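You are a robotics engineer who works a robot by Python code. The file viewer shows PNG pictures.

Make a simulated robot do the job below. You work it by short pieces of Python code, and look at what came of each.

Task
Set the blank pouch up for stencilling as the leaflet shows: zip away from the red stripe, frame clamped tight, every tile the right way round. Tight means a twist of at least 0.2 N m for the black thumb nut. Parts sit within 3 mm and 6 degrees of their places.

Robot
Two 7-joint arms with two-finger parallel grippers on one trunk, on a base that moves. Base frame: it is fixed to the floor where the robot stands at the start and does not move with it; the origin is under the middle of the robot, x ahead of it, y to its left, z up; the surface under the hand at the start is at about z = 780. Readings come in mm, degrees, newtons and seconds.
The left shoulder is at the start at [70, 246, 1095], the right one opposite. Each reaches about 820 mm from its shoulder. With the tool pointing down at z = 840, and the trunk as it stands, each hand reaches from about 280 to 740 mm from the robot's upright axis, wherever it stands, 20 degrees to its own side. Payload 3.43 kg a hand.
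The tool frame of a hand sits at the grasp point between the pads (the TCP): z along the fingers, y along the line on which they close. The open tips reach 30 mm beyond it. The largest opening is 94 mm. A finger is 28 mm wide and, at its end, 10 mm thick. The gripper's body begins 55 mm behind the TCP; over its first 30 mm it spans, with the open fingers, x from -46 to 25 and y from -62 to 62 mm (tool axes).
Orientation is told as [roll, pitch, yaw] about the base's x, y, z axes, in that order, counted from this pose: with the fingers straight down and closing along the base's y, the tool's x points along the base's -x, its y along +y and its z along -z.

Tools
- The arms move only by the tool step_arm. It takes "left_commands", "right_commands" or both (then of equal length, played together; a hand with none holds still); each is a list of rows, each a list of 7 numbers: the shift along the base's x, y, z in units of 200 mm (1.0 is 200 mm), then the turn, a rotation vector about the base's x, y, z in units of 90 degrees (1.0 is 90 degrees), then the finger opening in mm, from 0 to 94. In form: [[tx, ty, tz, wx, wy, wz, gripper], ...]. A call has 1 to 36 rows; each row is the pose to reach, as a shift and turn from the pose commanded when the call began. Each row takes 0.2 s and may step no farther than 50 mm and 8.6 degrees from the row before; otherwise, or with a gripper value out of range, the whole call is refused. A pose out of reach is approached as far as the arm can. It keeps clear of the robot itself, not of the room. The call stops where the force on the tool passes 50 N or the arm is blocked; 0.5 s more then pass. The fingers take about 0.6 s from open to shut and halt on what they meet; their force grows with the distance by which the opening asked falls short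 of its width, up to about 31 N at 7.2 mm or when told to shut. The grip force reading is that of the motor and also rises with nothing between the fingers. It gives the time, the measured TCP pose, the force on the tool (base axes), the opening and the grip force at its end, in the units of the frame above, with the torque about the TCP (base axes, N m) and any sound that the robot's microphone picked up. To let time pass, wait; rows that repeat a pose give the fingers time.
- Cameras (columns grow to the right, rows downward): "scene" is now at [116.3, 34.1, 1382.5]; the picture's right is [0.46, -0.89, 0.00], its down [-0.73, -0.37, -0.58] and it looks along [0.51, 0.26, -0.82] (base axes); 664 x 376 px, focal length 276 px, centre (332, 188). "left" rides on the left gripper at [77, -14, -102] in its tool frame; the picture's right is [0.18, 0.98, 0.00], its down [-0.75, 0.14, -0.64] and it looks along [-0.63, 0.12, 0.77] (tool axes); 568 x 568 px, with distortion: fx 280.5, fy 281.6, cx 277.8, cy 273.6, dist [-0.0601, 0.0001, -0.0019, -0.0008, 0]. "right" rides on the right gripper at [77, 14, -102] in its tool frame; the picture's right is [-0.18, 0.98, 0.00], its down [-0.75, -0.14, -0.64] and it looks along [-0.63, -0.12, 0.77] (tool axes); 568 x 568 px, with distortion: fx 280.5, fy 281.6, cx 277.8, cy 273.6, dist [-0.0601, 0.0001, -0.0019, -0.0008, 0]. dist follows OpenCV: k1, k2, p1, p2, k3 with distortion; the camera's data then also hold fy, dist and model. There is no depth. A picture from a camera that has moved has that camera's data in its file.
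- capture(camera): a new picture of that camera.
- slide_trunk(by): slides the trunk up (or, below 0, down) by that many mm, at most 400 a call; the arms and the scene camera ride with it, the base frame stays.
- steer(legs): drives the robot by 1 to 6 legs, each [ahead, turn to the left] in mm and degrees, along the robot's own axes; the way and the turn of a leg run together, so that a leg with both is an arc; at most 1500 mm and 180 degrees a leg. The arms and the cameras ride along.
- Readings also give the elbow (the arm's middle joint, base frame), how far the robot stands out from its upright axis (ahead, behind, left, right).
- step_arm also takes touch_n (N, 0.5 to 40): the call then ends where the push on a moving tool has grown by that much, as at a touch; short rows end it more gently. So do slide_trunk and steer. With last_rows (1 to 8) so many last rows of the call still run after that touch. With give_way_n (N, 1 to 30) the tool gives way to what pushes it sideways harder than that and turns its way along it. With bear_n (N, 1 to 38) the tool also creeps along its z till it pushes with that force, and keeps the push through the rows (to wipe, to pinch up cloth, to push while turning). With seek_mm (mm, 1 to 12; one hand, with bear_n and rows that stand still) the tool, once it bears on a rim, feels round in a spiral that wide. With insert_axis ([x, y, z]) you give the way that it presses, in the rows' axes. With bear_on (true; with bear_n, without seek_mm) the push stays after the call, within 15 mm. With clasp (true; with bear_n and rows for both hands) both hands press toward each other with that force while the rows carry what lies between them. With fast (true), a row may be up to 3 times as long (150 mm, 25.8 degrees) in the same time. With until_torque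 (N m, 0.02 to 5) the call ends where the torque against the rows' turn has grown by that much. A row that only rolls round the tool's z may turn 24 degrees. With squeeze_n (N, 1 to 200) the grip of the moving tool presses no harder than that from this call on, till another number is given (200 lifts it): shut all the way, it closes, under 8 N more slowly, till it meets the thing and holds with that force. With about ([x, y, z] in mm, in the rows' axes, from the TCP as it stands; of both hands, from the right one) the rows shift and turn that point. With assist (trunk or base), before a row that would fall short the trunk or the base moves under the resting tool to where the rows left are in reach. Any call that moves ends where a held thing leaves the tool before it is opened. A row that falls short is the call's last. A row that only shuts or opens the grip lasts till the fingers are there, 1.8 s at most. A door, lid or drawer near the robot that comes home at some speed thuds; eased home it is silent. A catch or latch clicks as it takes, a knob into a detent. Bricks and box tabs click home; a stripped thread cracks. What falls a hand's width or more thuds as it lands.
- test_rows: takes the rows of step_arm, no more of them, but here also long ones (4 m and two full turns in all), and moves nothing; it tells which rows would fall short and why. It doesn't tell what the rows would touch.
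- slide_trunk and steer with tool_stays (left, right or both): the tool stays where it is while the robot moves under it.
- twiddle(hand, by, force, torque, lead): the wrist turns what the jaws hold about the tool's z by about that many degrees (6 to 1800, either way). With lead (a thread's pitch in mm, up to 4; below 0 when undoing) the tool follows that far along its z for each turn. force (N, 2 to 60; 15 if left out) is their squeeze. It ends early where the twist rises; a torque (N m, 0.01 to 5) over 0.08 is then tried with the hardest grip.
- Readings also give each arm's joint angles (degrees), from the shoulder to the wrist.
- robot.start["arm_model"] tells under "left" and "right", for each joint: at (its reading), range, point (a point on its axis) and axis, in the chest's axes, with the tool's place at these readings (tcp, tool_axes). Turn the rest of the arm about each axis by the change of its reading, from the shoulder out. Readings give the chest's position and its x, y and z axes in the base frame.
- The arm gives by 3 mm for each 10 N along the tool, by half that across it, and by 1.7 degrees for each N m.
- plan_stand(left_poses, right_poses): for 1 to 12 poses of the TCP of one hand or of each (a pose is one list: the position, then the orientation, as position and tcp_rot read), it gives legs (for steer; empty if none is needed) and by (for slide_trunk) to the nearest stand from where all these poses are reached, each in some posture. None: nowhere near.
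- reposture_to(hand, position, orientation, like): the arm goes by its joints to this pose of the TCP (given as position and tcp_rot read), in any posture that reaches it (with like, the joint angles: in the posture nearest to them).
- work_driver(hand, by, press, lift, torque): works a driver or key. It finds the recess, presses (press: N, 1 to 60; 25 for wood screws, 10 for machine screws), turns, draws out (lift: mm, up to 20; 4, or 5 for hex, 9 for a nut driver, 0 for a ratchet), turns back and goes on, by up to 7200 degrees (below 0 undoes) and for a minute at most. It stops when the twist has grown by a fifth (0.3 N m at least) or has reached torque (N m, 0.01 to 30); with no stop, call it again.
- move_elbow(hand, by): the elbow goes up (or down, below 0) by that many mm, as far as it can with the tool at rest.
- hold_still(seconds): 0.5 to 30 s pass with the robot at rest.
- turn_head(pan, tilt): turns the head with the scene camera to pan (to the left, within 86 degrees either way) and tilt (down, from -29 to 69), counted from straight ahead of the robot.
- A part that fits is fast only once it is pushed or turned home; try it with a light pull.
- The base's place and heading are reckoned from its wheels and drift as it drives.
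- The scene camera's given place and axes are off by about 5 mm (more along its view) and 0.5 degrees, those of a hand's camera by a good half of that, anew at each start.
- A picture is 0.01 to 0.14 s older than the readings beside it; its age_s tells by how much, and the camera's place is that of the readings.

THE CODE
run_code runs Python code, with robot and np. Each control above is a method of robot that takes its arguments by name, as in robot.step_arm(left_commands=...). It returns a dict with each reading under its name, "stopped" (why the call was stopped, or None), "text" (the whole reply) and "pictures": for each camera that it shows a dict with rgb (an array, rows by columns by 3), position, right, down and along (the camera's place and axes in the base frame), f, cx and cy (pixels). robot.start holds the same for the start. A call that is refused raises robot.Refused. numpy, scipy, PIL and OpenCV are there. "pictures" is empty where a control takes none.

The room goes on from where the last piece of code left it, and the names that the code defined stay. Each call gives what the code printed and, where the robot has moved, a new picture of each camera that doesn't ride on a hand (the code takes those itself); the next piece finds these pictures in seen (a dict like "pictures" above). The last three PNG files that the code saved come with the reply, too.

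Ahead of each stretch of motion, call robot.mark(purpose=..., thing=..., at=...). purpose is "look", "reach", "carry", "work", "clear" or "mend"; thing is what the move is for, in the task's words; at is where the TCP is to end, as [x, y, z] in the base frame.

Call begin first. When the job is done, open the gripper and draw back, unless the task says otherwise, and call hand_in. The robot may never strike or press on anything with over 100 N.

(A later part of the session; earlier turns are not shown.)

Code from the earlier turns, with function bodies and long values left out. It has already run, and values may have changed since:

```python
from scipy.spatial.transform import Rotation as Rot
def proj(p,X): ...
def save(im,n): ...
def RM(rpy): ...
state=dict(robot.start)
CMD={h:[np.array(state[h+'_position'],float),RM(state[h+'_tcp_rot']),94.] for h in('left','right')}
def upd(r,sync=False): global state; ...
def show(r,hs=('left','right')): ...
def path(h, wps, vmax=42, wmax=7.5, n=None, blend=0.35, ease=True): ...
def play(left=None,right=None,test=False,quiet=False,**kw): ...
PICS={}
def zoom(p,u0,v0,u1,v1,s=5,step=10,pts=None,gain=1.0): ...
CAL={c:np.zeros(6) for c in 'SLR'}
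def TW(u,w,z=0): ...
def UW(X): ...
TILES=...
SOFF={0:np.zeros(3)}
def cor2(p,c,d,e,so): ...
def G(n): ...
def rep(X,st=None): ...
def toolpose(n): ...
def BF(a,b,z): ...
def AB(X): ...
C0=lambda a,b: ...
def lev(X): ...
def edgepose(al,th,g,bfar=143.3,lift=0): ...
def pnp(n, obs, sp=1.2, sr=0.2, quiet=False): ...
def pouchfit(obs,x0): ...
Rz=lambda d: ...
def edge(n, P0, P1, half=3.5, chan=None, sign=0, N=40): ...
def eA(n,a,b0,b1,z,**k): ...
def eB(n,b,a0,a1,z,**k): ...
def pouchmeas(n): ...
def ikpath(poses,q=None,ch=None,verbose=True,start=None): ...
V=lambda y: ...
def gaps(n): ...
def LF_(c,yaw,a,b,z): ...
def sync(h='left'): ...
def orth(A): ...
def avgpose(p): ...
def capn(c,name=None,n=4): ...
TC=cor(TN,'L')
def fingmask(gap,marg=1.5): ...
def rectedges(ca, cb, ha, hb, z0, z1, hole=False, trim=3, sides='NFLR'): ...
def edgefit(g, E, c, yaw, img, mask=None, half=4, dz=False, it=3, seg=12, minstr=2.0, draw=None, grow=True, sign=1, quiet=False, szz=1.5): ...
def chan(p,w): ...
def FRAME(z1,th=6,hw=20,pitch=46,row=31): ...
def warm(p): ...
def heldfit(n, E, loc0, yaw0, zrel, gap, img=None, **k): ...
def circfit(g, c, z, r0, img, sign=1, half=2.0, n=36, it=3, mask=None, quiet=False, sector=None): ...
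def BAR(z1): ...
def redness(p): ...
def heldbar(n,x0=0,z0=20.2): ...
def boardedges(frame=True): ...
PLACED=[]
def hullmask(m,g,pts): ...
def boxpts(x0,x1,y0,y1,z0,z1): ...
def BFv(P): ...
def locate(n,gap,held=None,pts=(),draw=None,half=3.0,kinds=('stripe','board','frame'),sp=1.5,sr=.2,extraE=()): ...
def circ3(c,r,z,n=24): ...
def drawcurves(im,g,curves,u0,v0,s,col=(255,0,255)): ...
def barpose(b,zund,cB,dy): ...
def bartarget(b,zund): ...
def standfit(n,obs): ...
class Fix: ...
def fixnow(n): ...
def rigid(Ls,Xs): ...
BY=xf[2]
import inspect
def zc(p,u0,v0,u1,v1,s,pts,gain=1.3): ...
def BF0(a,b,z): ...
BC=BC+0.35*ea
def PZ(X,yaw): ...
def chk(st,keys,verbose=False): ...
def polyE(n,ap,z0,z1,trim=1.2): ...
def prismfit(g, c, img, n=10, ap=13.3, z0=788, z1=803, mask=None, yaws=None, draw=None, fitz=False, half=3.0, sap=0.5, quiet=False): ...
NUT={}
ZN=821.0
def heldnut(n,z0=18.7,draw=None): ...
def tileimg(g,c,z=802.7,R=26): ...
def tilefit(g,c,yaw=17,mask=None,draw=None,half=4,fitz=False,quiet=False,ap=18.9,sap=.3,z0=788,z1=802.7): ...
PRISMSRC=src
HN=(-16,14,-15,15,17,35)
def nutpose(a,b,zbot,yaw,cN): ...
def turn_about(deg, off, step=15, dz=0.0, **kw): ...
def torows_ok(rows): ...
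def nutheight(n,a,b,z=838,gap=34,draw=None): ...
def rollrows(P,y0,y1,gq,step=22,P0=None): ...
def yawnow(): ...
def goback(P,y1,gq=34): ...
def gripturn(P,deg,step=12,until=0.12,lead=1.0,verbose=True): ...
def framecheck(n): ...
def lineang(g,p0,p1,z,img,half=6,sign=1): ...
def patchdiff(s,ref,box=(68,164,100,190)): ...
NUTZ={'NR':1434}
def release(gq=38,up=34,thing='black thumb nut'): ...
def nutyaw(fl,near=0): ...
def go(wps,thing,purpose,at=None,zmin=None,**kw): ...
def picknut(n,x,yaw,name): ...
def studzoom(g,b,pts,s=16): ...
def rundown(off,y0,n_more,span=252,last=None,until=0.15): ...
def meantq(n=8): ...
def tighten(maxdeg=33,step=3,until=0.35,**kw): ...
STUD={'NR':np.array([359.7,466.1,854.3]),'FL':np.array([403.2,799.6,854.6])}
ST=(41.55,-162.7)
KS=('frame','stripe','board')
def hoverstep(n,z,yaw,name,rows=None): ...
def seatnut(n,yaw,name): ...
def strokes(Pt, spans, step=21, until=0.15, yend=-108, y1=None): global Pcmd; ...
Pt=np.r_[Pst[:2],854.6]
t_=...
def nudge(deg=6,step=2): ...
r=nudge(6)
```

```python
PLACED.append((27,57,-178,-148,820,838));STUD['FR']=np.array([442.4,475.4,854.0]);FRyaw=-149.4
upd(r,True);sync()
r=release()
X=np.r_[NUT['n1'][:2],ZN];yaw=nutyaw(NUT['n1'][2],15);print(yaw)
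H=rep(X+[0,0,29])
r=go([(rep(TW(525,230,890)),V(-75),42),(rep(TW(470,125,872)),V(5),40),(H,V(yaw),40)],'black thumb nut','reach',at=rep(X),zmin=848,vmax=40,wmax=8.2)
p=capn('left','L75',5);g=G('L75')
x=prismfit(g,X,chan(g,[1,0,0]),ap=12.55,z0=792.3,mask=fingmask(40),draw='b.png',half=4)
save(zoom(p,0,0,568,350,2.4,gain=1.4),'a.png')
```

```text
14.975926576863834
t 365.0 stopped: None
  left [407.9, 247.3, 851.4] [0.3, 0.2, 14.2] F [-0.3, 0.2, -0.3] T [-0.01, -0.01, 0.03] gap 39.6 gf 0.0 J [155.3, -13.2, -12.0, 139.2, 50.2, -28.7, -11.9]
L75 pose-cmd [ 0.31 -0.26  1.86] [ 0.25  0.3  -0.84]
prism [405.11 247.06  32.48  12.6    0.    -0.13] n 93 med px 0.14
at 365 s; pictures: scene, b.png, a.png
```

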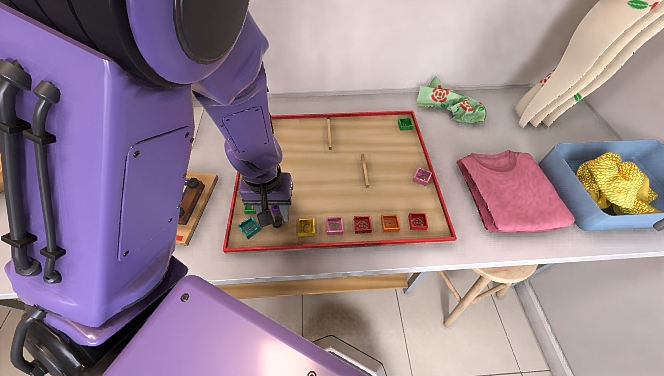

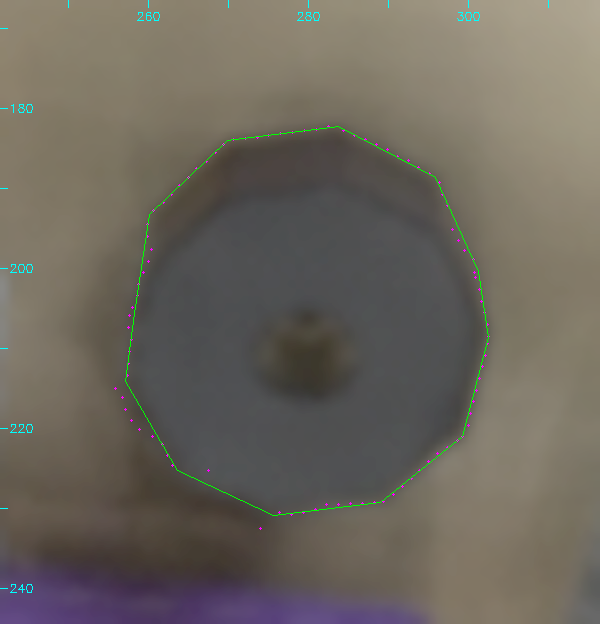

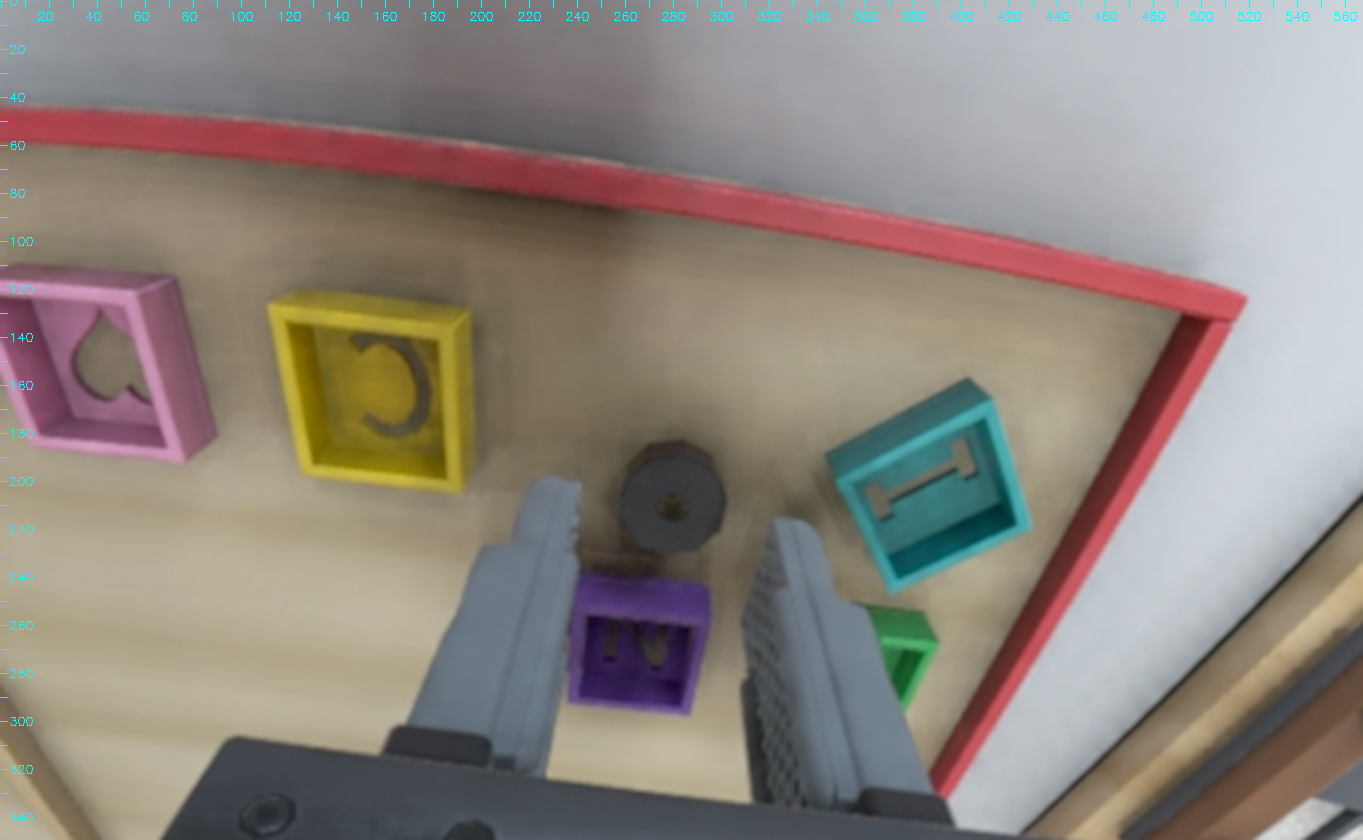

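```python
cN,NB=picknut('L75',x,nutyaw(x[2],15),'L76');print(cN,NB)
P0,M0,_=CMD['left']
robot.mark(purpose='carry',thing='black thumb nut',at=rep(BF(-42,163,857)).tolist())
r=play(left=path('left',[(P0+[0,0,30],M0,0)],vmax=22),quiet=True)
Pn,Mn=nutpose(-42,163,847,108,cN);Pn=rep(Pn)
r=go([(rep(TW(495,170,885)),V(25),0),(rep(TW(515,300,900)),V(50),0),(rep(TW(528,550,895)),V(92),0),(Pn+[0,-6,6],V(106),0),(Pn,Mn,0)],'black thumb nut','carry',at=rep(BF(-42,163,857)),zmin=850,vmax=45,wmax=8)
p=capn('left','L77',5);gap=state['left_finger_gap'];KS=('board','stripe')
T,M=locate('L77',gap,held=HN,kinds=KS,half=4.5,draw='a.png',sp=2.5)
print(AB(T+M@[cN[0],cN[1],NB]));heldnut('L77',cN[2])
g=G('L77');pts=[proj(g,BF(a+3.2*np.cos(t),163+3.2*np.sin(t),z)) for a in(-42,) for z in(820.2,829.8) for t in np.linspace(0,6.28,20,endpoint=False)]
save(studzoom(g,163,pts),'b.png')
```

```text
[ -2.77   0.86 -30.58]
t 366.9 stopped: None
  left [403.7, 247.7, 819.4] [-0.3, -0.4, 14.4] F [-0.1, -0.8, 0.2] T [-0.03, -0.04, 0.0] gap 34.4 gf 0.0 J [149.3, -7.1, -10.6, 138.6, 50.4, -18.9, -18.1]
t 367.5 stopped: None
  left [406.1, 248.9, 819.5] [-0.3, -0.4, 14.4] F [0.8, 0.5, 0.8] T [0.01, -0.02, 0.01] gap 24.2 gf 30.7 J [149.3, -7.0, -10.7, 138.6, 50.3, -18.8, -18.3]
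L76 pose-cmd [0.26 0.78 0.87] [ 0.09 -0.09 -0.95]
hole in tool [-0.49  0.21 17.04] r 3.29
[-0.49  0.21 17.04] 32.53836152313522
t 372.9 stopped: None
  left [317.6, 788.9, 879.5] [0.0, -0.1, 107.2] F [-0.8, -0.1, 0.0] T [0.02, 0.01, 0.02] gap 24.2 gf 30.4 J [141.3, 52.5, -79.1, 66.5, 54.4, -72.2, 39.4]
L77 pose-cmd [-0.82  0.93 -0.38] [ 0.09  0.04 -0.86]
L77 perr [ 0.32 -0.43  0.29 -0.03  0.15 -0.11] grow [ 0.01 -0.37  0.5 ] n [21 19  0] med [0.05, 0.06] tcp in board [-42.96 163.28 878.7 ] yaw 100.05
[-43.31 163.79 846.17]
hole in tool [-0.14  0.51 17.04] r 3.38
at 373 s; pictures: scene, a.png, b.png
```

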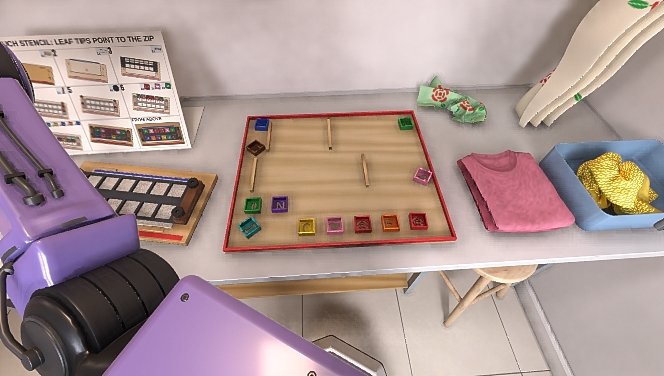

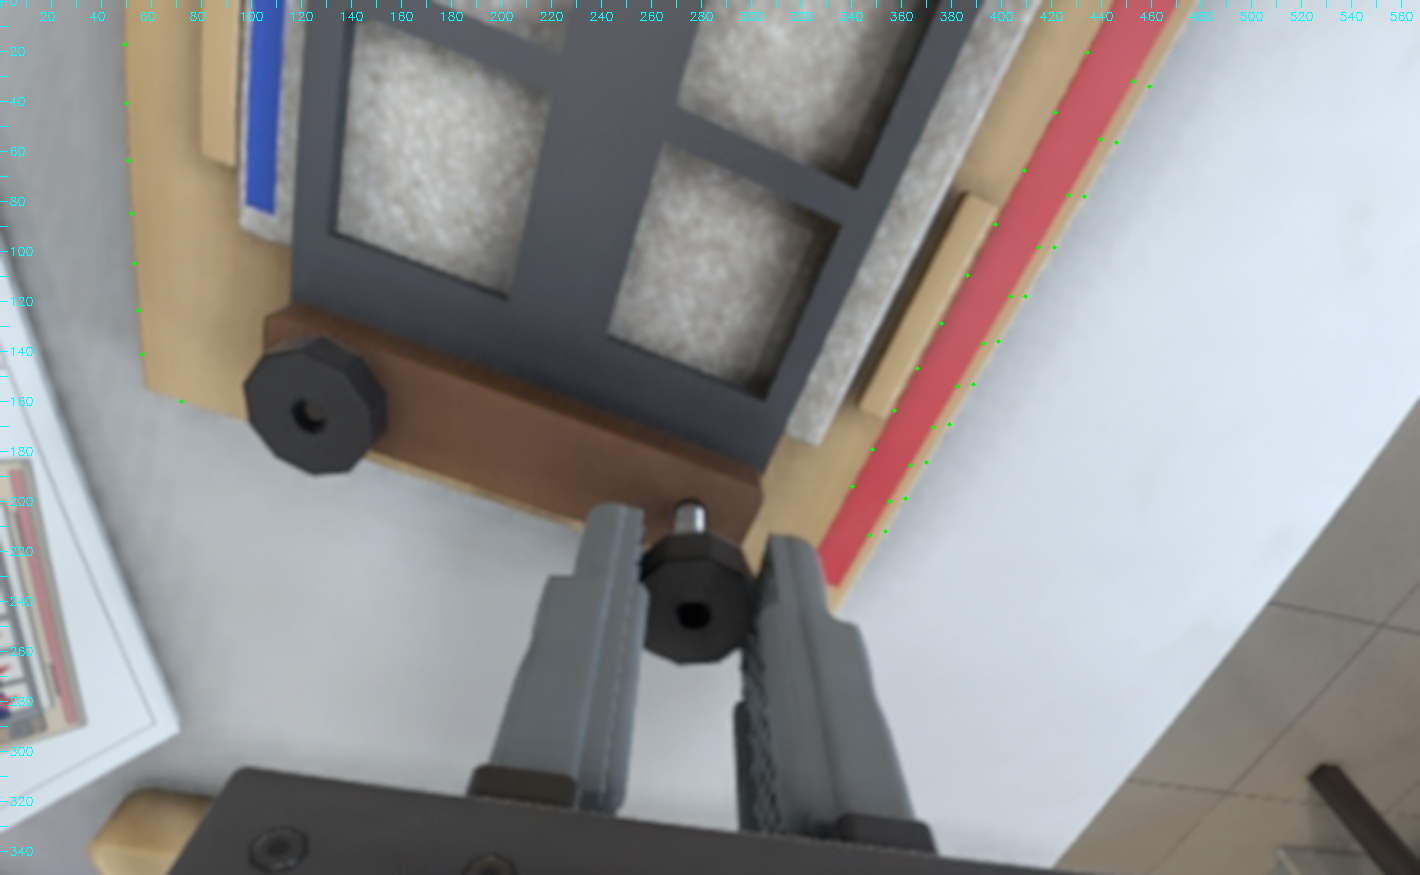

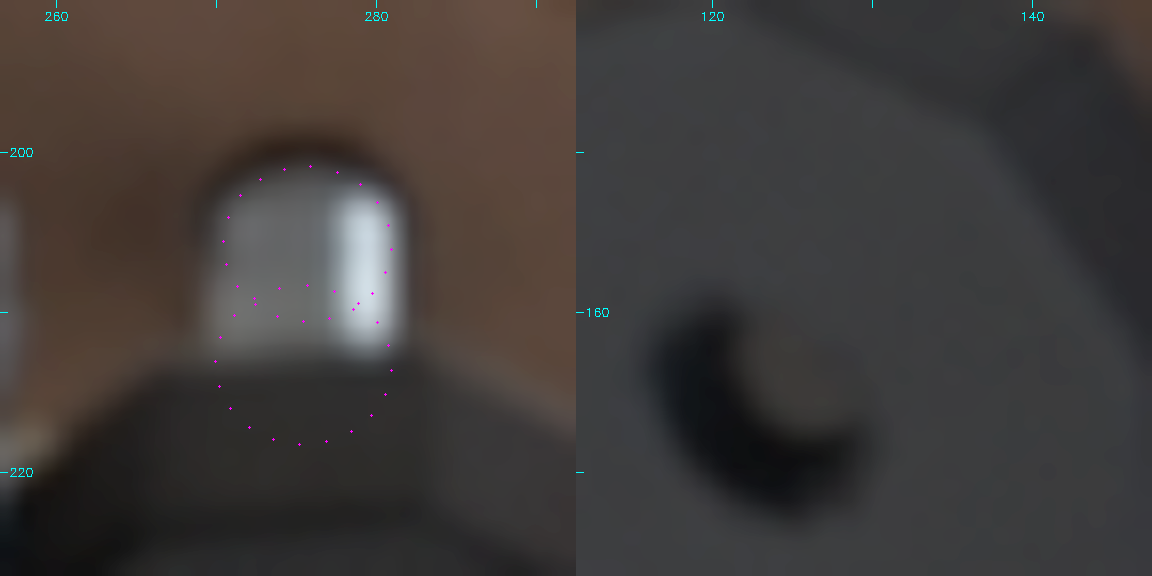

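```python
cN=np.array([-0.3,0.4,17.04]);ST=(-42.0,163.0)
c=hoverstep('L77',832.0,108,'L78')
```

```text
[  1.47  -0.32 -14.16]
t 374.3 stopped: None
  left [319.6, 788.8, 864.8] [0.1, -0.1, 108.0] F [0.2, -0.4, 0.2] T [-0.01, 0.02, -0.02] gap 24.2 gf 31.3 J [139.9, 53.8, -77.2, 65.9, 53.9, -70.8, 40.2]
L78 pose-cmd [ 0.53  0.99 -0.15] [ 0.2   0.18 -0.7 ]
L78 perr [ 0.54  0.1   0.3  -0.01  0.09 -0.01] grow [ 0.01 -0.46  0.5 ] n [21 18  0] med [0.06, 0.07] tcp in board [-40.43 162.97 865.06] yaw 100.82
nut bottom [-40.95 163.25 832.52] [  0.11  -0.13 108.05]
at 374 s; pictures: scene
```

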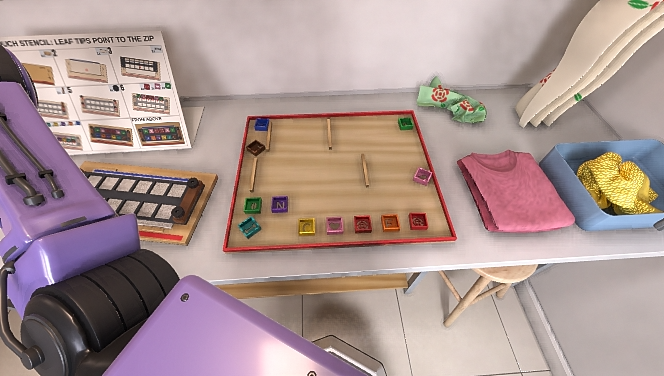

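```python
c=seatnut('L78',108,'L79')
```

```text
[-1.09 -0.33 -1.32]
t 376.4 stopped: stopped in row 8 (left hand): the force on the tool changed by as much as was asked; the commanded pose now lies on the row's line, as far along as the tool got
  left [318.6, 788.8, 857.3] [0.2, -0.1, 108.1] F [-1.6, -0.9, -2.3] T [-0.01, 0.0, 0.0] gap 24.2 gf 31.2 J [139.3, 54.4, -76.3, 66.2, 53.6, -69.6, 39.7]
L79 pose-cmd [ 0.48 -0.31 -0.37] [-0.01 -0.09  0.03]
L79 perr [-0.1  -0.46  0.48 -0.06  0.15 -0.13] grow [ 0.04 -0.49  0.5 ] n [20 18  0] med [0.04, 0.06] tcp in board [-41.21 162.34 856.34] yaw 101.05
nut bottom [-41.76 162.6  823.81] [  0.16  -0.11 108.28]
hole in tool [-0.09  0.56 17.04] r 3.38
at 376 s; pictures: scene
```

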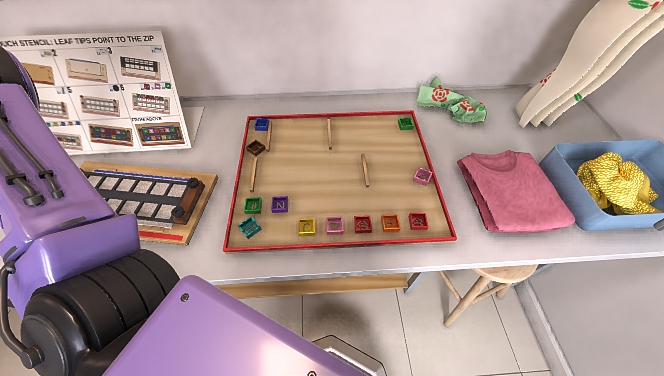

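```python
src=inspect.getsource(rundown).replace("until=0.15):","until=0.15,yend=-108):").replace("round(yawnow())+108","round(yawnow())-yend");exec(src)
Pst,tot=rundown(np.array([-0.2,0.2,0]),108,0,yend=-72);NUTZ['NL']=tot
Pt=np.r_[Pst[:2],854.6];Pcmd=np.r_[Pst[:2],CMD['left'][0][2]+0.5]
t_,r=strokes(Pt,[252],yend=-72);NUTZ['NL']+=t_;print(NUTZ)
p=capn('left','L80',5)
T,M=locate('L80',25,held=HN,kinds=KS,half=4,sp=2.5);Y=nutheight('L80',*ST,gap=25)
if Y[2]<839.0 and not r['stopped']:
    t_,r=strokes(Pt,[252,252,252],yend=-72);NUTZ['NL']+=t_;print(NUTZ)
```

```text
t 379.1 stopped: None
  left [319.0, 789.1, 855.0] [0.2, 0.3, -72.1] F [-1.9, 2.3, 1.7] T [0.03, -0.04, 0.04] gap 24.3 gf 30.5 J [170.8, 58.5, -77.8, 66.3, 15.5, -63.6, -124.9]
stud axis [318.8  788.95 855.6 ]
t 383.3 stopped: None
  left [318.0, 787.2, 854.5] [-0.1, 0.1, 179.9] F [0.2, 0.3, 0.1] T [0.02, -0.01, 0.01] gap 34.4 gf 0.0 J [126.5, 52.7, -76.7, 66.4, 69.9, -74.6, 107.1]
closed gap 26.0 F [-0.4, 0.4, 0.1] T [-0.01, 0.01, -0.03]
t 386.7 stopped: None
  left [318.5, 787.0, 854.0] [-0.3, -0.1, -72.2] F [1.8, -4.4, 0.0] T [-0.01, -0.05, 0.02] gap 26.0 gf 30.8 J [153.6, 56.6, -76.4, 66.0, 35.8, -65.8, -134.1]
{'NR': 1434, 'FL': np.float64(1422.5), 'FR': np.float64(1474.0), 'NL': np.float64(432.2)}
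L80 pose-cmd [-0.36 -2.04 -1.85] [-0.17  0.19 -0.16]
L80 perr [-0.16 -0.49 -0.79  0.04  0.25 -0.44] grow [-0.02 -0.02  0.5 ] n [23 16  0] med [0.04, 0.04] tcp in board [-41.41 162.55 854.81] yaw -78.94
nut top on axis [-41.5  163.18 838.65] in tool [ 0.66  0.13 16.16] r 3.44
t 390.6 stopped: None
  left [317.9, 787.4, 855.0] [-0.1, -0.3, -179.9] F [0.4, 0.2, 0.2] T [0.02, -0.01, 0.0] gap 33.6 gf 0.0 J [123.9, 52.2, -77.1, 66.4, 72.8, -76.1, 107.1]
closed gap 24.9 F [-0.6, -1.4, 0.4] T [-0.09, 0.03, -0.06]
t 394.7 stopped: None
  left [319.3, 789.8, 853.9] [-0.1, 0.0, -72.5] F [2.9, 0.1, 0.2] T [0.0, -0.1, 0.05] gap 24.3 gf 31.0 J [154.3, 56.7, -76.6, 65.9, 35.0, -65.7, -134.0]
t 398.1 stopped: None
  left [319.4, 789.9, 854.1] [-0.1, -0.1, 179.8] F [0.1, 0.1, 0.4] T [0.03, 0.0, 0.01] gap 33.9 gf 0.1 J [124.0, 52.6, -77.0, 65.8, 72.9, -76.4, 107.1]
closed gap 25.4 F [-1.2, -1.2, -0.5] T [-0.1, 0.05, 0.0]
t 402.1 stopped: None
  left [319.6, 788.5, 854.6] [-0.2, -0.1, -71.9] F [3.0, -0.4, -0.7] T [0.02, -0.04, 0.04] gap 25.4 gf 31.0 J [152.7, 56.7, -76.4, 65.8, 37.1, -66.1, -134.4]
t 405.8 stopped: None
  left [318.6, 788.9, 855.8] [-0.1, -0.1, -179.8] F [0.0, 0.4, -0.1] T [-0.03, 0.03, 0.02] gap 33.5 gf 0.2 J [122.9, 52.4, -77.0, 66.1, 74.1, -76.7, 107.0]
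closed gap 25.3 F [-0.6, 0.1, 0.2] T [0.02, -0.04, 0.0]
t 409.5 stopped: None
  left [319.2, 787.8, 853.5] [-0.2, -0.3, -72.5] F [2.9, -0.6, 0.4] T [-0.04, 0.02, 0.07] gap 25.2 gf 31.3 J [152.1, 56.7, -76.3, 65.7, 37.8, -66.4, -135.1]
{'NR': 1434, 'FL': np.float64(1422.5), 'FR': np.float64(1474.0), 'NL': np.float64(1189.1)}
at 410 s; pictures: scene
```

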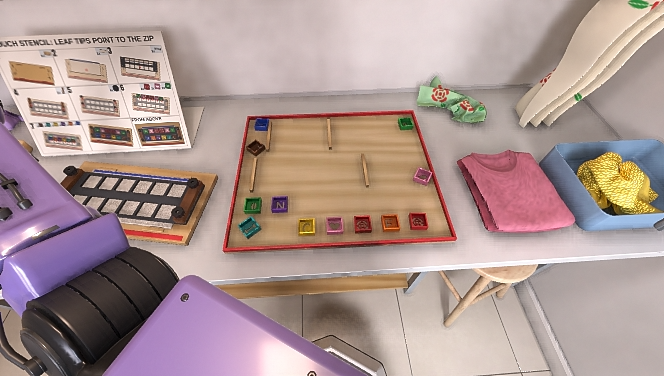

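```python
t_,r=strokes(Pt,[180],yend=-72,step=15);NUTZ['NL']+=t_;print(NUTZ)
if not r['stopped']:
    t_,r=strokes(Pt,[180],yend=-72,step=5,until=0.27);NUTZ['NL']+=t_;print(NUTZ)
```

```text
t 412.8 stopped: None
  left [317.7, 788.3, 854.2] [-0.1, -0.1, 108.1] F [-1.0, -0.5, 0.1] T [-0.01, 0.04, -0.02] gap 34.3 gf 0.1 J [129.0, 53.0, -77.0, 66.3, 67.0, -73.9, 36.0]
closed gap 25.5 F [-0.9, -1.0, -0.2] T [-0.03, 0.02, -0.02]
t 416.5 stopped: None
  left [319.4, 788.2, 854.4] [-0.2, -0.1, -72.4] F [0.9, -3.7, 0.7] T [-0.01, -0.02, 0.06] gap 25.5 gf 30.1 J [151.2, 56.5, -76.2, 65.6, 38.6, -66.4, -135.4]
{'NR': 1434, 'FL': np.float64(1422.5), 'FR': np.float64(1474.0), 'NL': np.float64(1369.5)}
t 419.6 stopped: None
  left [319.2, 788.4, 854.4] [-0.2, -0.1, 108.1] F [1.1, -0.9, -0.8] T [0.0, -0.01, 0.0] gap 34.5 gf 0.0 J [128.8, 53.0, -76.9, 66.2, 67.3, -73.8, 35.9]
closed gap 25.6 F [0.7, -1.0, 1.1] T [0.02, -0.03, 0.0]
t 426.6 stopped: stopped in row 22 (left hand): the torque grew by the amount asked; the commanded pose is now the measured one
  left [320.4, 788.3, 853.3] [-0.1, -0.3, 3.6] F [1.3, -2.2, 0.9] T [0.14, 0.19, -0.17] gap 24.0 gf 31.2 J [139.9, 55.0, -76.2, 65.8, 53.2, -69.4, -64.9]
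{'NR': 1434, 'FL': np.float64(1422.5), 'FR': np.float64(1474.0), 'NL': np.float64(1473.9)}
at 427 s; pictures: scene
```

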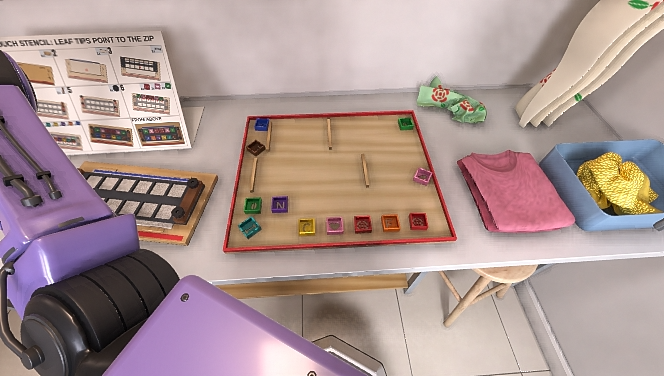

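```python
r=nudge(10,2.5)
p=capn('left','L81',4);T,M=locate('L81',24,held=HN,kinds=KS,half=4,sp=2.5,sr=.5,draw='a.png')
```

```text
turned 8.3
t 427.7 stopped: None
  left [320.4, 788.2, 853.3] [-0.2, -0.3, -4.7] F [-0.6, -2.0, -0.1] T [-0.01, -0.04, 0.34] gap 24.0 gf 31.1 J [141.2, 55.3, -76.0, 65.6, 51.4, -69.2, -72.4]
L81 pose-cmd [-0.11 -0.17  0.02] [-0.15  0.02  1.63]
L81 perr [-0.27  0.11 -0.15  0.06  0.39 -0.48] grow [ 0.08 -0.1   0.5 ] n [30 10  0] med [0.04, 0.07] tcp in board [-40.56 162.54 854.31] yaw -11.42
at 428 s; pictures: scene, a.png
```

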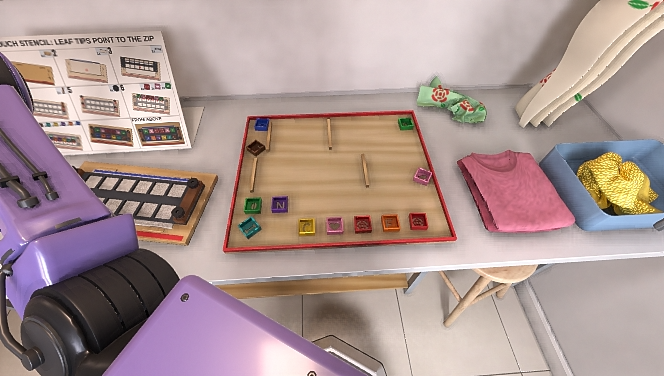

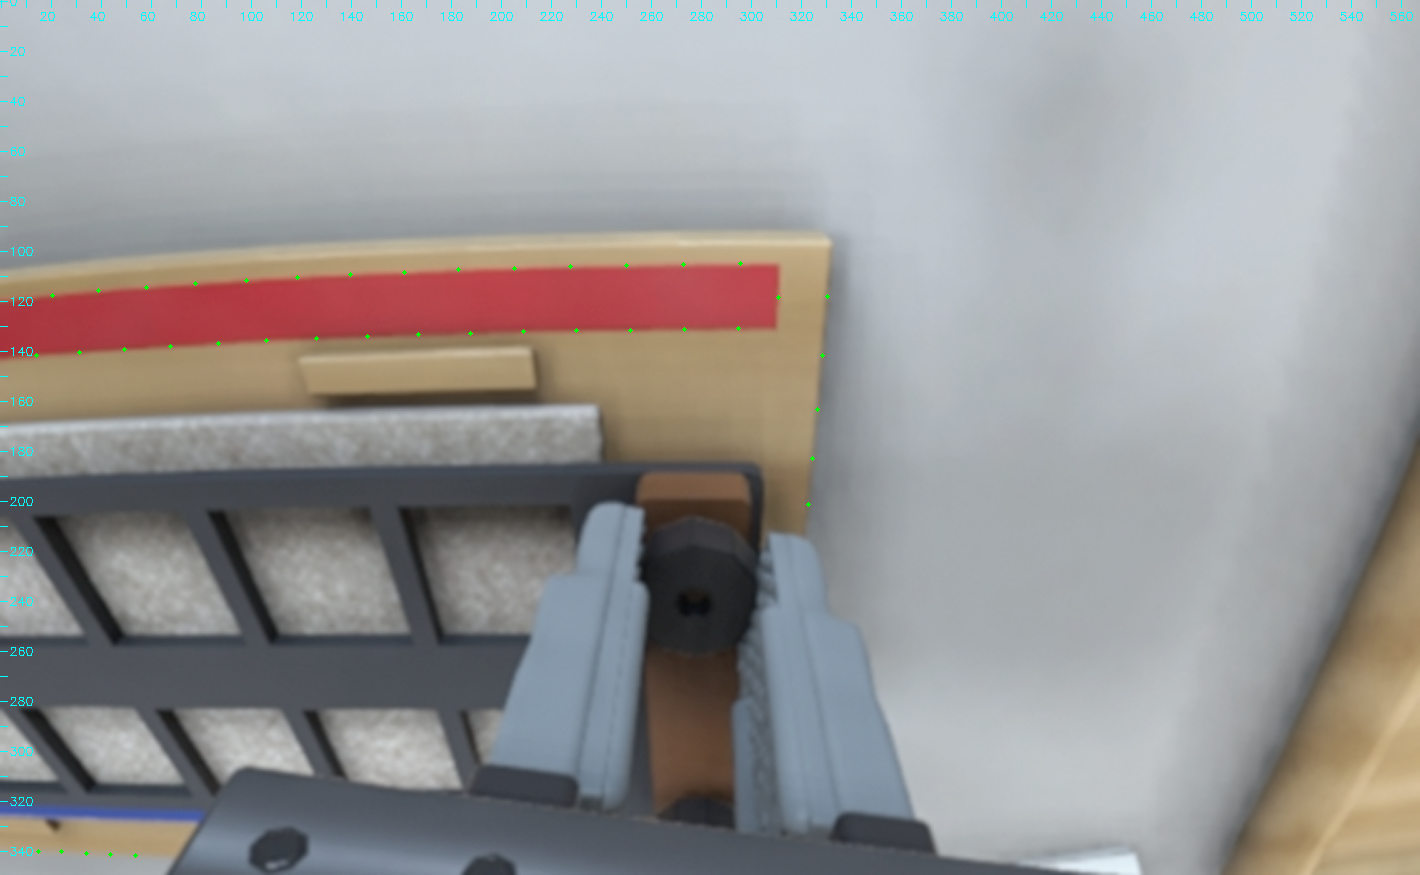

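```python
PLACED.append((-57,-27,148,178,820,838));STUD['NL']=np.array([319.5,788.5,854.0]);NLyaw=-4.7
def tonut(key,yaw,via=(),name=None,ab=None):
    P0,M0,_=CMD['left'];dz=np.array(state['left_position'])-P0
    robot.mark(purpose='clear',thing='black thumb nut',at=(P0+[0,0,24]).tolist())
    play(left=[(P0,M0,38)],quiet=True)
    Pt=STUD[key]-dz*[0,0,1]
    r=go([(P0+[0,0,26],M0,42)]+[(v-dz*[0,0,1],None if y is None else V(y),42) for v,y in via]+[(Pt+[0,0,26],V(yaw),42),(Pt,V(yaw),38)],'black thumb nut','reach',vmax=30,wmax=8,touch_n=None) if False else None
    rows=path('left',[(P0+[0,0,28],M0,42)]+[(v-dz*[0,0,1],None if y is None else V(y),42) for v,y in via]+[(Pt+[0,0,28],V(yaw),42),(Pt,V(yaw),38)],vmax=30 if not len(via) else 40,wmax=8,blend=0.25)
    for q in rows:
        dmin=min(np.linalg.norm(q[0][:2]-P0[:2]),np.linalg.norm(q[0][:2]-Pt[:2]));assert dmin<3.5 or q[0][2]+dz[2]>871,(q[0],dmin)
    robot.mark(purpose='reach',thing='black thumb nut',at=STUD[key].tolist())
    r=play(left=rows);p=capn('left',name,4)
    T,M=locate(name,38,held=HN,kinds=KS,half=4,sp=2.5,sr=.4);Y=nutheight(name,*ab,z=835,gap=38)
    g=G(name);x=prismfit(g,BF(*ab,0),chan(g,[1,0,0]),ap=12.5,z0=824.5,z1=835,mask=fingmask(38),sap=.1,half=2,draw='b.png');print('grip yaw',nutyaw(x[2],yaw))
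    return M.T@(BF(*ab,835)-T),M,nutyaw(x[2],yaw)
off,M,gy=tonut('FL',21,name='L82',ab=(41.7,162.9));print(off)
```

```text
t 430.5 stopped: None
  left [403.2, 799.5, 857.9] [-0.2, 0.2, 21.5] F [-0.7, 0.3, -0.1] T [-0.02, -0.02, 0.02] gap 38.3 gf 0.1 J [126.8, 60.0, -60.7, 45.2, 51.6, -79.8, -29.3]
L82 pose-cmd [ 0.17 -0.88  1.65] [-0.27  0.06  0.54]
L82 perr [ 0.04 -0.1   0.    0.03  0.01 -0.06] grow [-0.   0.   0.5] n [ 0 12  0] med [0.03] tcp in board [ 43.79 161.85 857.05] yaw 14.32
nut top on axis [ 42.01 162.2  834.97] in tool [ 1.57  0.89 22.08] r 3.47
prism [401.63 798.03  15.04  12.65   0.     0.58] n 106 med px 0.13
grip yaw 33.0397104447961
[ 1.7   1.64 22.05]
at 431 s; pictures: scene, b.png
```

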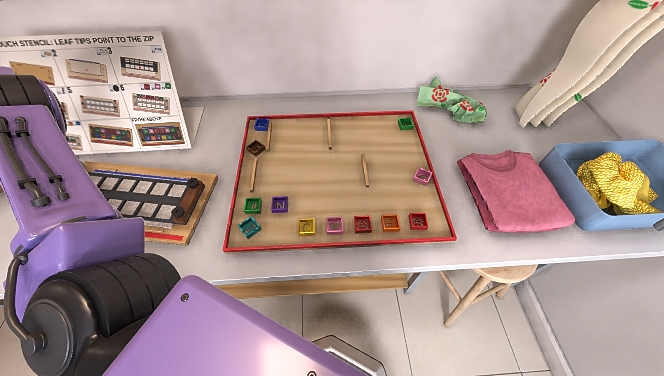

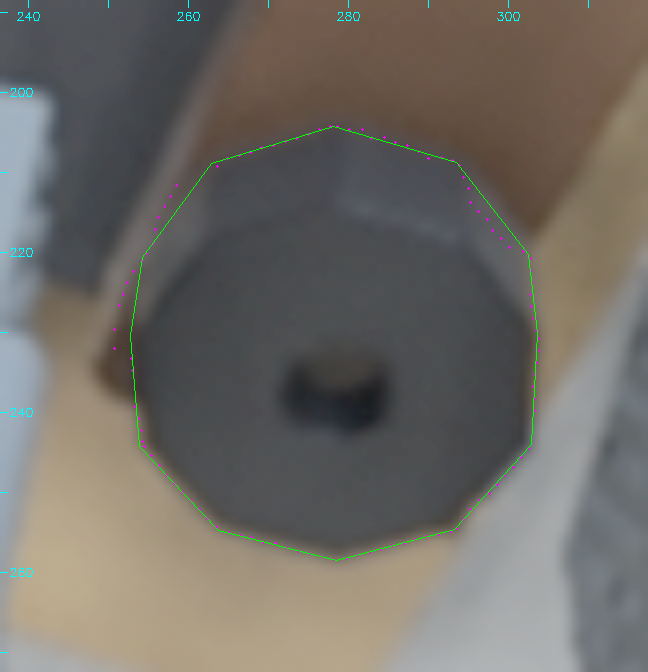

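```python
def final(off,M,deg=120):
    P1=CMD['left'][0]+M@np.array([off[0],off[1],off[2]-19.0])
    robot.mark(purpose='work',thing='black thumb nut',at=P1.tolist())
    y0=yawnow();r=gripturn(P1,deg,step=4,until=0.27);print('turned',(y0-r['left_tcp_rot'][2])%360)
    upd(r,True);sync();return r
r=final(np.array([1.4,1.1,22.05]),M)
if r['stopped']: r=nudge(10,2.5)
```

```text
closed gap 25.3 F [1.6, 0.3, 5.9] T [-0.04, 0.02, -0.01]
t 436.2 stopped: stopped in row 14 (left hand): the torque grew by the amount asked; the commanded pose is now the measured one
  left [401.8, 797.4, 856.0] [-0.2, -0.4, -30.9] F [0.4, -4.1, 4.2] T [-0.04, 0.1, -0.25] gap 23.9 gf 31.1 J [131.8, 61.5, -59.0, 45.3, 44.1, -78.1, -80.2]
turned 51.9
turned 8.6
t 437.4 stopped: None
  left [401.8, 797.4, 856.0] [0.0, -0.5, -39.5] F [0.2, -2.4, 1.9] T [-0.05, 0.02, 0.38] gap 23.9 gf 30.4 J [132.9, 62.1, -58.5, 45.1, 42.4, -78.1, -88.4]
at 437 s; pictures: scene
```

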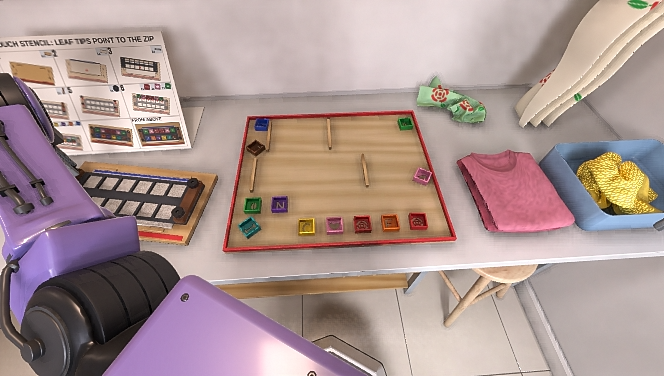

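```python
upd(r,True);sync();CMD['left'][1]=V(yawnow())
KS=('frame','stripe','board');STUD['NR'][2]=853.3
off,M,gy=tonut('NR',72,name='L83',ab=(-42,-163));print(off)
```

```text
t 442.7 stopped: None
  left [360.9, 467.5, 850.5] [-0.1, -0.5, 71.4] F [0.2, 0.3, 0.5] T [0.03, 0.0, 0.01] gap 38.0 gf 0.1 J [138.0, 0.7, -56.7, 133.2, 74.8, -44.3, -10.2]
L83 pose-cmd [ 1.28  1.99 -2.05] [ 0.43 -0.26 -0.61]
L83 perr [-0.4   1.18  1.44 -0.03  0.06 -0.44] grow [-0.08 -0.21  0.24] n [10 11 11] med [0.11, 0.1, 0.14] tcp in board [ -39.21 -159.02  851.03] yaw 64.49
nut top on axis [ -42.74 -162.8   835.99] in tool [ 5.08  1.64 14.99] r 3.16
prism [359.16 465.55  24.11  12.5   -0.     0.63] n 91 med px 0.28
grip yaw 78.10621605258075
[ 4.95  0.9  15.98]
at 443 s; pictures: scene, b.png
```

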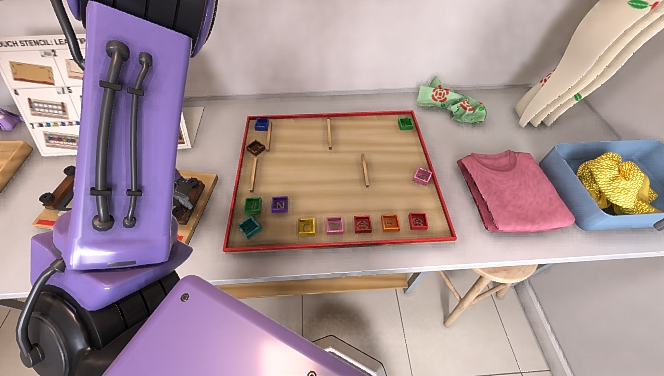

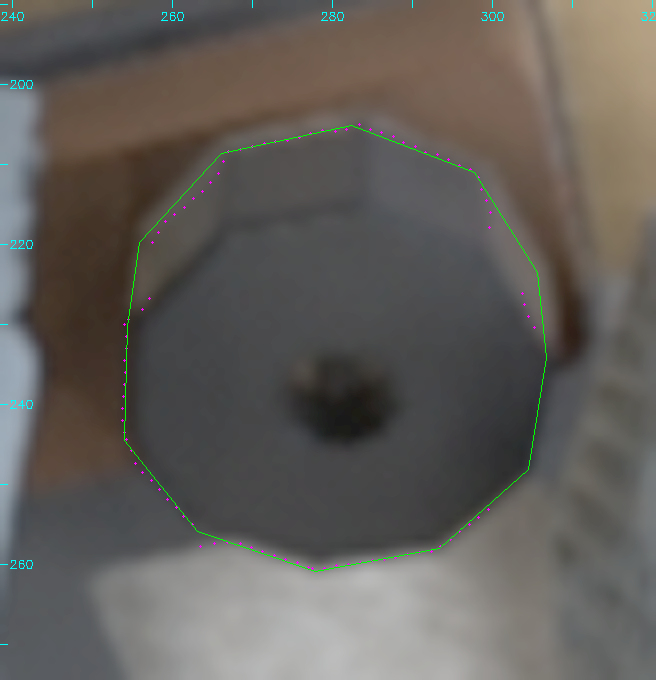

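```python
def final(off,M,deg=120,name='L84',ab=None):
    P1=CMD['left'][0]+M@np.array([off[0],off[1],off[2]-19.0])
    r=play(left=[(P1,V(round(yawnow())),32)])
    p=capn('left',name,4);T,M=locate(name,32,held=HN,kinds=KS,half=5,sp=2.5,sr=.4);Y=nutheight(name,*ab,z=835,gap=32);o=M.T@(Y-T);o2=M.T@(BF(*ab,835)-T);print(o2)
    P1=P1+M@np.r_[np.clip(0.8*(o[:2]+o2[:2])/2,-1.5,1.5),0]
    robot.mark(purpose='work',thing='black thumb nut',at=P1.tolist())
    y0=yawnow();r=gripturn(P1,deg,step=5,until=0.27);print('turned',(y0-r['left_tcp_rot'][2])%360)
    if r['stopped']: upd(r,True);sync()
    return r
r=final(np.array([4.8,1.2,15.6]),M,deg=180,ab=(-42,-163))
if r['stopped']: r=nudge(10,2.5)
```

```text
t 443.3 stopped: None
  left [360.3, 463.6, 855.4] [-0.1, -0.5, 70.9] F [-0.1, -0.4, -1.0] T [0.02, -0.01, 0.01] gap 32.0 gf 0.0 J [138.7, -0.2, -56.7, 134.2, 74.5, -44.4, -10.4]
L84 pose-cmd [ 1.57  2.05 -1.68] [ 0.43 -0.26 -1.08]
L84 perr [-0.41  1.26  2.69 -0.05  0.01 -0.43] grow [-0.08 -0.16  0.26] n [11 12 10] med [0.1, 0.06, 0.19] tcp in board [ -41.7  -161.98  853.9 ] yaw 63.98
nut top on axis [ -42.84 -162.75  836.09] in tool [ 1.37  0.8  17.79] r 3.16
[ 1.24 -0.05 18.89]
closed gap 24.8 F [2.7, 3.3, -0.2] T [0.05, -0.03, 0.0]
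t 445.8 stopped: stopped in row 6 (left hand): the torque grew by the amount asked; the commanded pose is now the measured one
  left [357.9, 463.8, 855.7] [-0.2, -0.6, 46.8] F [0.0, 0.9, -0.2] T [-0.13, -0.32, -0.16] gap 24.6 gf 30.0 J [141.3, 1.3, -56.0, 134.6, 71.0, -41.6, -33.8]
turned 25.200000000000003
turned 8.4
t 447.0 stopped: None
  left [357.6, 464.0, 855.7] [0.1, -0.7, 38.4] F [0.0, 2.3, 1.2] T [-0.01, 0.05, 0.34] gap 24.5 gf 30.6 J [142.6, 2.1, -55.7, 134.7, 69.0, -40.2, -41.6]
at 447 s; pictures: scene
```

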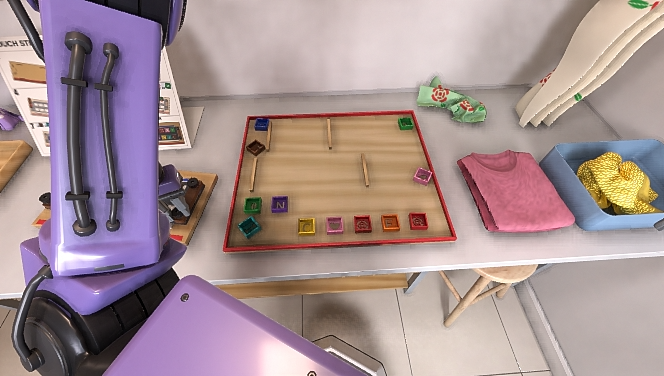

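```python
NRyaw=38.4;FLyaw=-39.5;STUD['NR']=np.array([357.7,464.0,855.]);STUD['FL']=np.array([401.8,797.4,855.])
upd(r,True);sync();CMD['left'][1]=V(yawnow())
STUD['FR']=STUD['NR']+83.7*np.array([np.cos(np.radians(6.8)),np.sin(np.radians(6.8)),0])
off,M,gy=tonut('FR',30.6,name='L85',ab=(42,-163));print(off)
```

```text
t 449.7 stopped: None
  left [441.6, 473.1, 854.4] [-0.1, -0.7, 29.6] F [-0.2, 1.2, -0.6] T [0.0, 0.03, 0.0] gap 38.2 gf 0.0 J [135.8, 2.8, -51.2, 119.0, 65.6, -47.3, -33.2]
L85 pose-cmd [ 0.97 -0.56 -0.  ] [ 0.28 -0.7  -1.  ]
L85 perr [ 0.59 -0.03  2.17 -0.24  0.35 -0.18] grow [-0.13 -0.28  0.06] n [  9   8 118] med [0.31, 0.26, 0.26] tcp in board [  41.61 -163.65  853.41] yaw 22.69
nut top on axis [  41.32 -161.95  835.12] in tool [-0.08  1.66 18.3 ] r 3.4
prism [441.55 476.44  26.69  12.6    0.     0.68] n 93 med px 0.26
grip yaw 44.692089031414454
[-0.31  0.43 18.42]
at 450 s; pictures: scene, b.png
```

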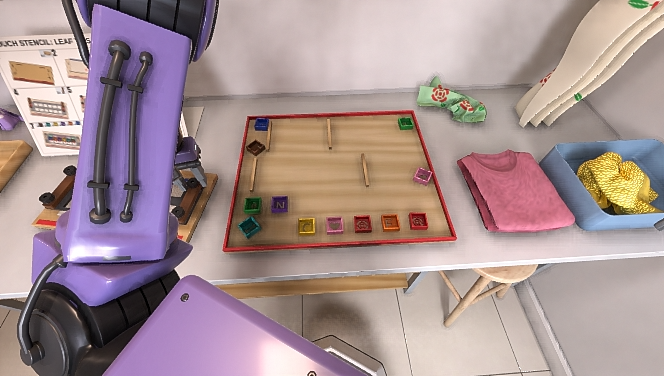

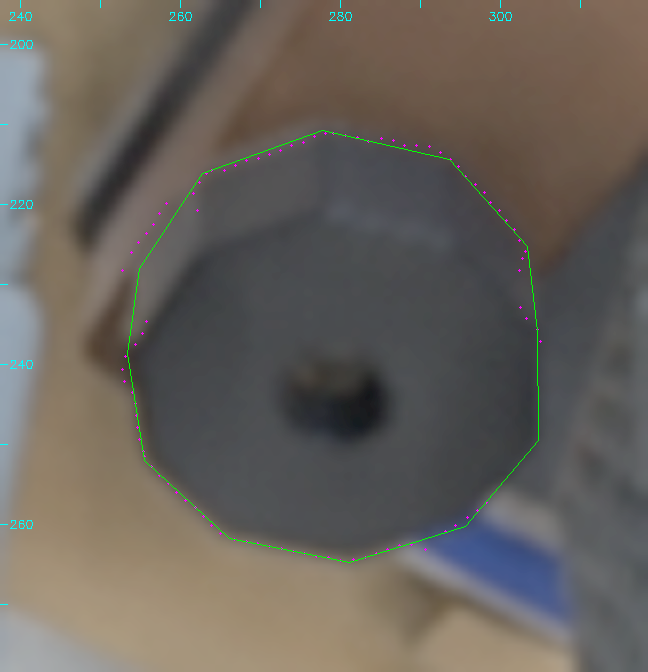

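```python
P1=CMD['left'][0]+M@np.array([-0.1,1.3,0]);M1=V(31.4)
robot.mark(purpose='work',thing='black thumb nut',at=P1.tolist())
r=play(left=[(P1,M1,30),(P1,M1,29),(P1,M1,0)])
p=capn('left','L86',3)
r=nudge(4,2)
p=capn('left','L87',3)
```

```text
t 450.6 stopped: None
  left [440.1, 474.0, 853.3] [-0.1, -0.7, 30.6] F [-0.7, 0.4, 0.3] T [-0.11, 0.01, 0.07] gap 24.2 gf 30.7 J [135.8, 3.0, -51.3, 119.0, 65.7, -47.3, -32.5]
L86 pose-cmd [ 0.38 -0.73 -1.05] [ 0.25 -0.67 -0.8 ]
turned 3.3
t 451.4 stopped: None
  left [440.0, 474.1, 853.2] [0.0, -0.9, 27.3] F [2.0, 1.0, -0.3] T [0.19, 0.11, 0.34] gap 24.2 gf 30.5 J [135.5, 2.8, -51.5, 119.1, 66.4, -47.4, -36.2]
L87 pose-cmd [ 0.25 -0.46 -0.74] [ 0.35 -0.77 -0.06]
at 451 s; pictures: scene
```

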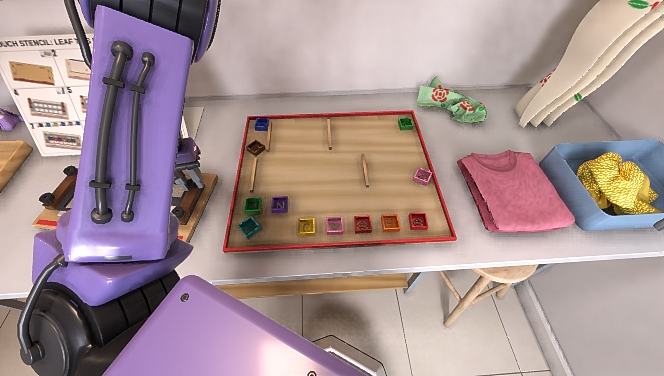

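```python
def tilefit(g,c,yaw=17,mask=None,draw=None,half=4,fitz=False,quiet=False,ap=19.0,sap=.15,z0=788.5,z1=802.7,img=None):
    return prismfit(g,c,tileimg(g,c) if img is None else img,n=4,ap=ap,z0=z0,z1=z1,mask=mask,draw=draw,half=half,fitz=fitz,sz0=.05,sap=sap,quiet=quiet,yaw0=yaw)
src=PRISMSRC.replace("bounds=(x0-[9,9,60,3,9,9],x0+[9,9,60,3,9,9])","bounds=(x0-[9,9,60,3,9,min(9,sz0*3)],x0+[9,9,60,3,9,min(9,sz0*3)])");PRISMSRC=src;exec(src)
def corners(x,h=19):
    t=np.radians(x[2]+45+90*np.arange(4));return np.array([UW([x[0]+h*2**.5*np.cos(a),x[1]+h*2**.5*np.sin(a),0])[:2] for a in t])
for n,gp in(('L66',42),('L75',40),('L44',26),('L39',46),('L35',23)):
    g=G(n);m=fingmask(gp)
    for k in('I','green1','N'):
        u,w,y=TILES[k];c=TW(u,w,0);q=proj(g,np.r_[c[:2],800])
        if not(25<q[0]<545 and 25<q[1]<300): continue
        try:
            x=tilefit(g,c,17+y,mask=m,half=5,quiet=True);print(n,k,UW(x[:3]*[1,1,0])[:2].round(1),round(x[2]-17,1),round(x[3],2),'u range',corners(x)[:,0].min().round(1),corners(x)[:,0].max().round(1),corners(x)[np.argmax(corners(x)[:,0]),1].round(1))
        except Exception as e: print(n,k,e)
for n in('L85','L86','L87'):
    g=cor2(PICS[n],'L',CAL['L'],np.zeros(6),SOFF[3]);m=fingmask(38 if n=='L85' else 24).astype(np.uint8);hullmask(m,TC,boxpts(*HN))
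    for bx in PLACED: hullmask(m,g,BFv(boxpts(*bx)))
    x=edgefit(g,FRAME(808.4),BC[:2],BY,chan(g,[0,1,0]),mask=m>0,dz=True,minstr=6,szz=3,half=3.5)
```

```text
L66 I [450.3 181.8] -50.7 18.86 u range 423.5 477.0 179.2
L66 green1 [510.2 180.1] -0.1 18.92 u range 491.2 529.3 199.0
L66 N [510.  114.2] -0.0 19.02 u range 491.0 529.0 133.1
L75 I [449.5 181.5] -50.5 18.92 u range 422.8 476.3 178.9
L75 green1 [509.8 180. ] 3.3 19.0 u range 489.7 529.8 162.2
L75 N [509.  113.5] 0.2 19.51 u range 489.9 528.0 94.6
L44 I [449.6 182.5] -50.5 18.78 u range 422.8 476.3 179.9
L44 green1 [509.4 180.5] 0.4 18.95 u range 490.2 528.5 161.6
L44 N [509.6 115.1] 0.5 18.71 u range 490.5 528.8 96.3
L39 I [445.3 179.1] -50.6 19.14 u range 418.5 472.0 176.5
L39 green1 [508.8 181.1] 0.3 18.92 u range 489.7 527.9 162.2
L35 green1 [509.1 181.2] 0.4 18.75 u range 490.0 528.2 162.3
fit [379.94 630.79   6.95   0.15   0.14] n 124 med|res| 0.19 out 6
fit [379.82 630.66   6.94  -0.82   0.13] n 134 med|res| 0.2 out 7
fit [380.85 631.83   6.53  -0.64   0.09] n 131 med|res| 0.21 out 8
at 451 s; pictures: none, as the robot has not moved
```

```python
BC=np.array([380.1,630.9,829.]);BY=6.9;FPOSE=[0,0,0,808.1]
ea=np.array([np.cos(np.radians(BY)),np.sin(np.radians(BY)),0]);eb=np.array([-ea[1],ea[0],0])
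upd(r,True);sync();CMD['left'][1]=RM(state['left_tcp_rot'])
r=release(up=26)
ZT=825.2
TILES.update({'green1':(509.6,180.4,0),'I':(449.7,181.9,-50.5),'N':(509.6,114.3,0)})
X=TW(509.6+1.5,180.4,ZT);H=rep(X+[0,0,22])
r=go([(rep(TW(535,240,885)),V(-30),46),(H+[1,1,12],V(-70),46),(H,V(-73),46)],'leaf tile','reach',at=rep(X),zmin=845,vmax=36,wmax=8.2)
p=capn('left','L88',5);g=G('L88');m=fingmask(46)
x=tilefit(g,TW(509.6,180.4,0),17,mask=m,draw='b.png');xi=tilefit(g,TW(449.7,181.9,0),17-50.5,mask=m)
T,M=toolpose('L88');print('tcp',UW(T),'tile',UW(x[:3]*[1,1,0]),corners(x)[:,0].min(),'I max',corners(xi)[:,0].max())
save(zoom(p,0,0,568,350,2.4,gain=1.4),'a.png')
```

```text
t 456.2 stopped: None
  left [437.0, 321.5, 847.0] [-0.3, 0.5, -73.7] F [0.3, 0.1, -0.7] T [0.0, -0.01, -0.02] gap 45.8 gf 0.0 J [149.9, -4.0, -25.2, 132.3, 44.2, -30.4, -107.4]
L88 pose-cmd [ 0.15 -1.49  0.42] [ 0.32  0.37 -0.71]
prism [434.86 321.43  16.85  19.07   0.    -0.45] n 182 med px 0.11
prism [373.16 304.1  -33.69  15.83   0.    -0.02] n 132 med px 0.11
tcp [510.8  178.93 847.62] tile [509.83 180.24   0.  ] 490.78421018415514 I max 472.5007763264594
at 456 s; pictures: scene, b.png, a.png
```

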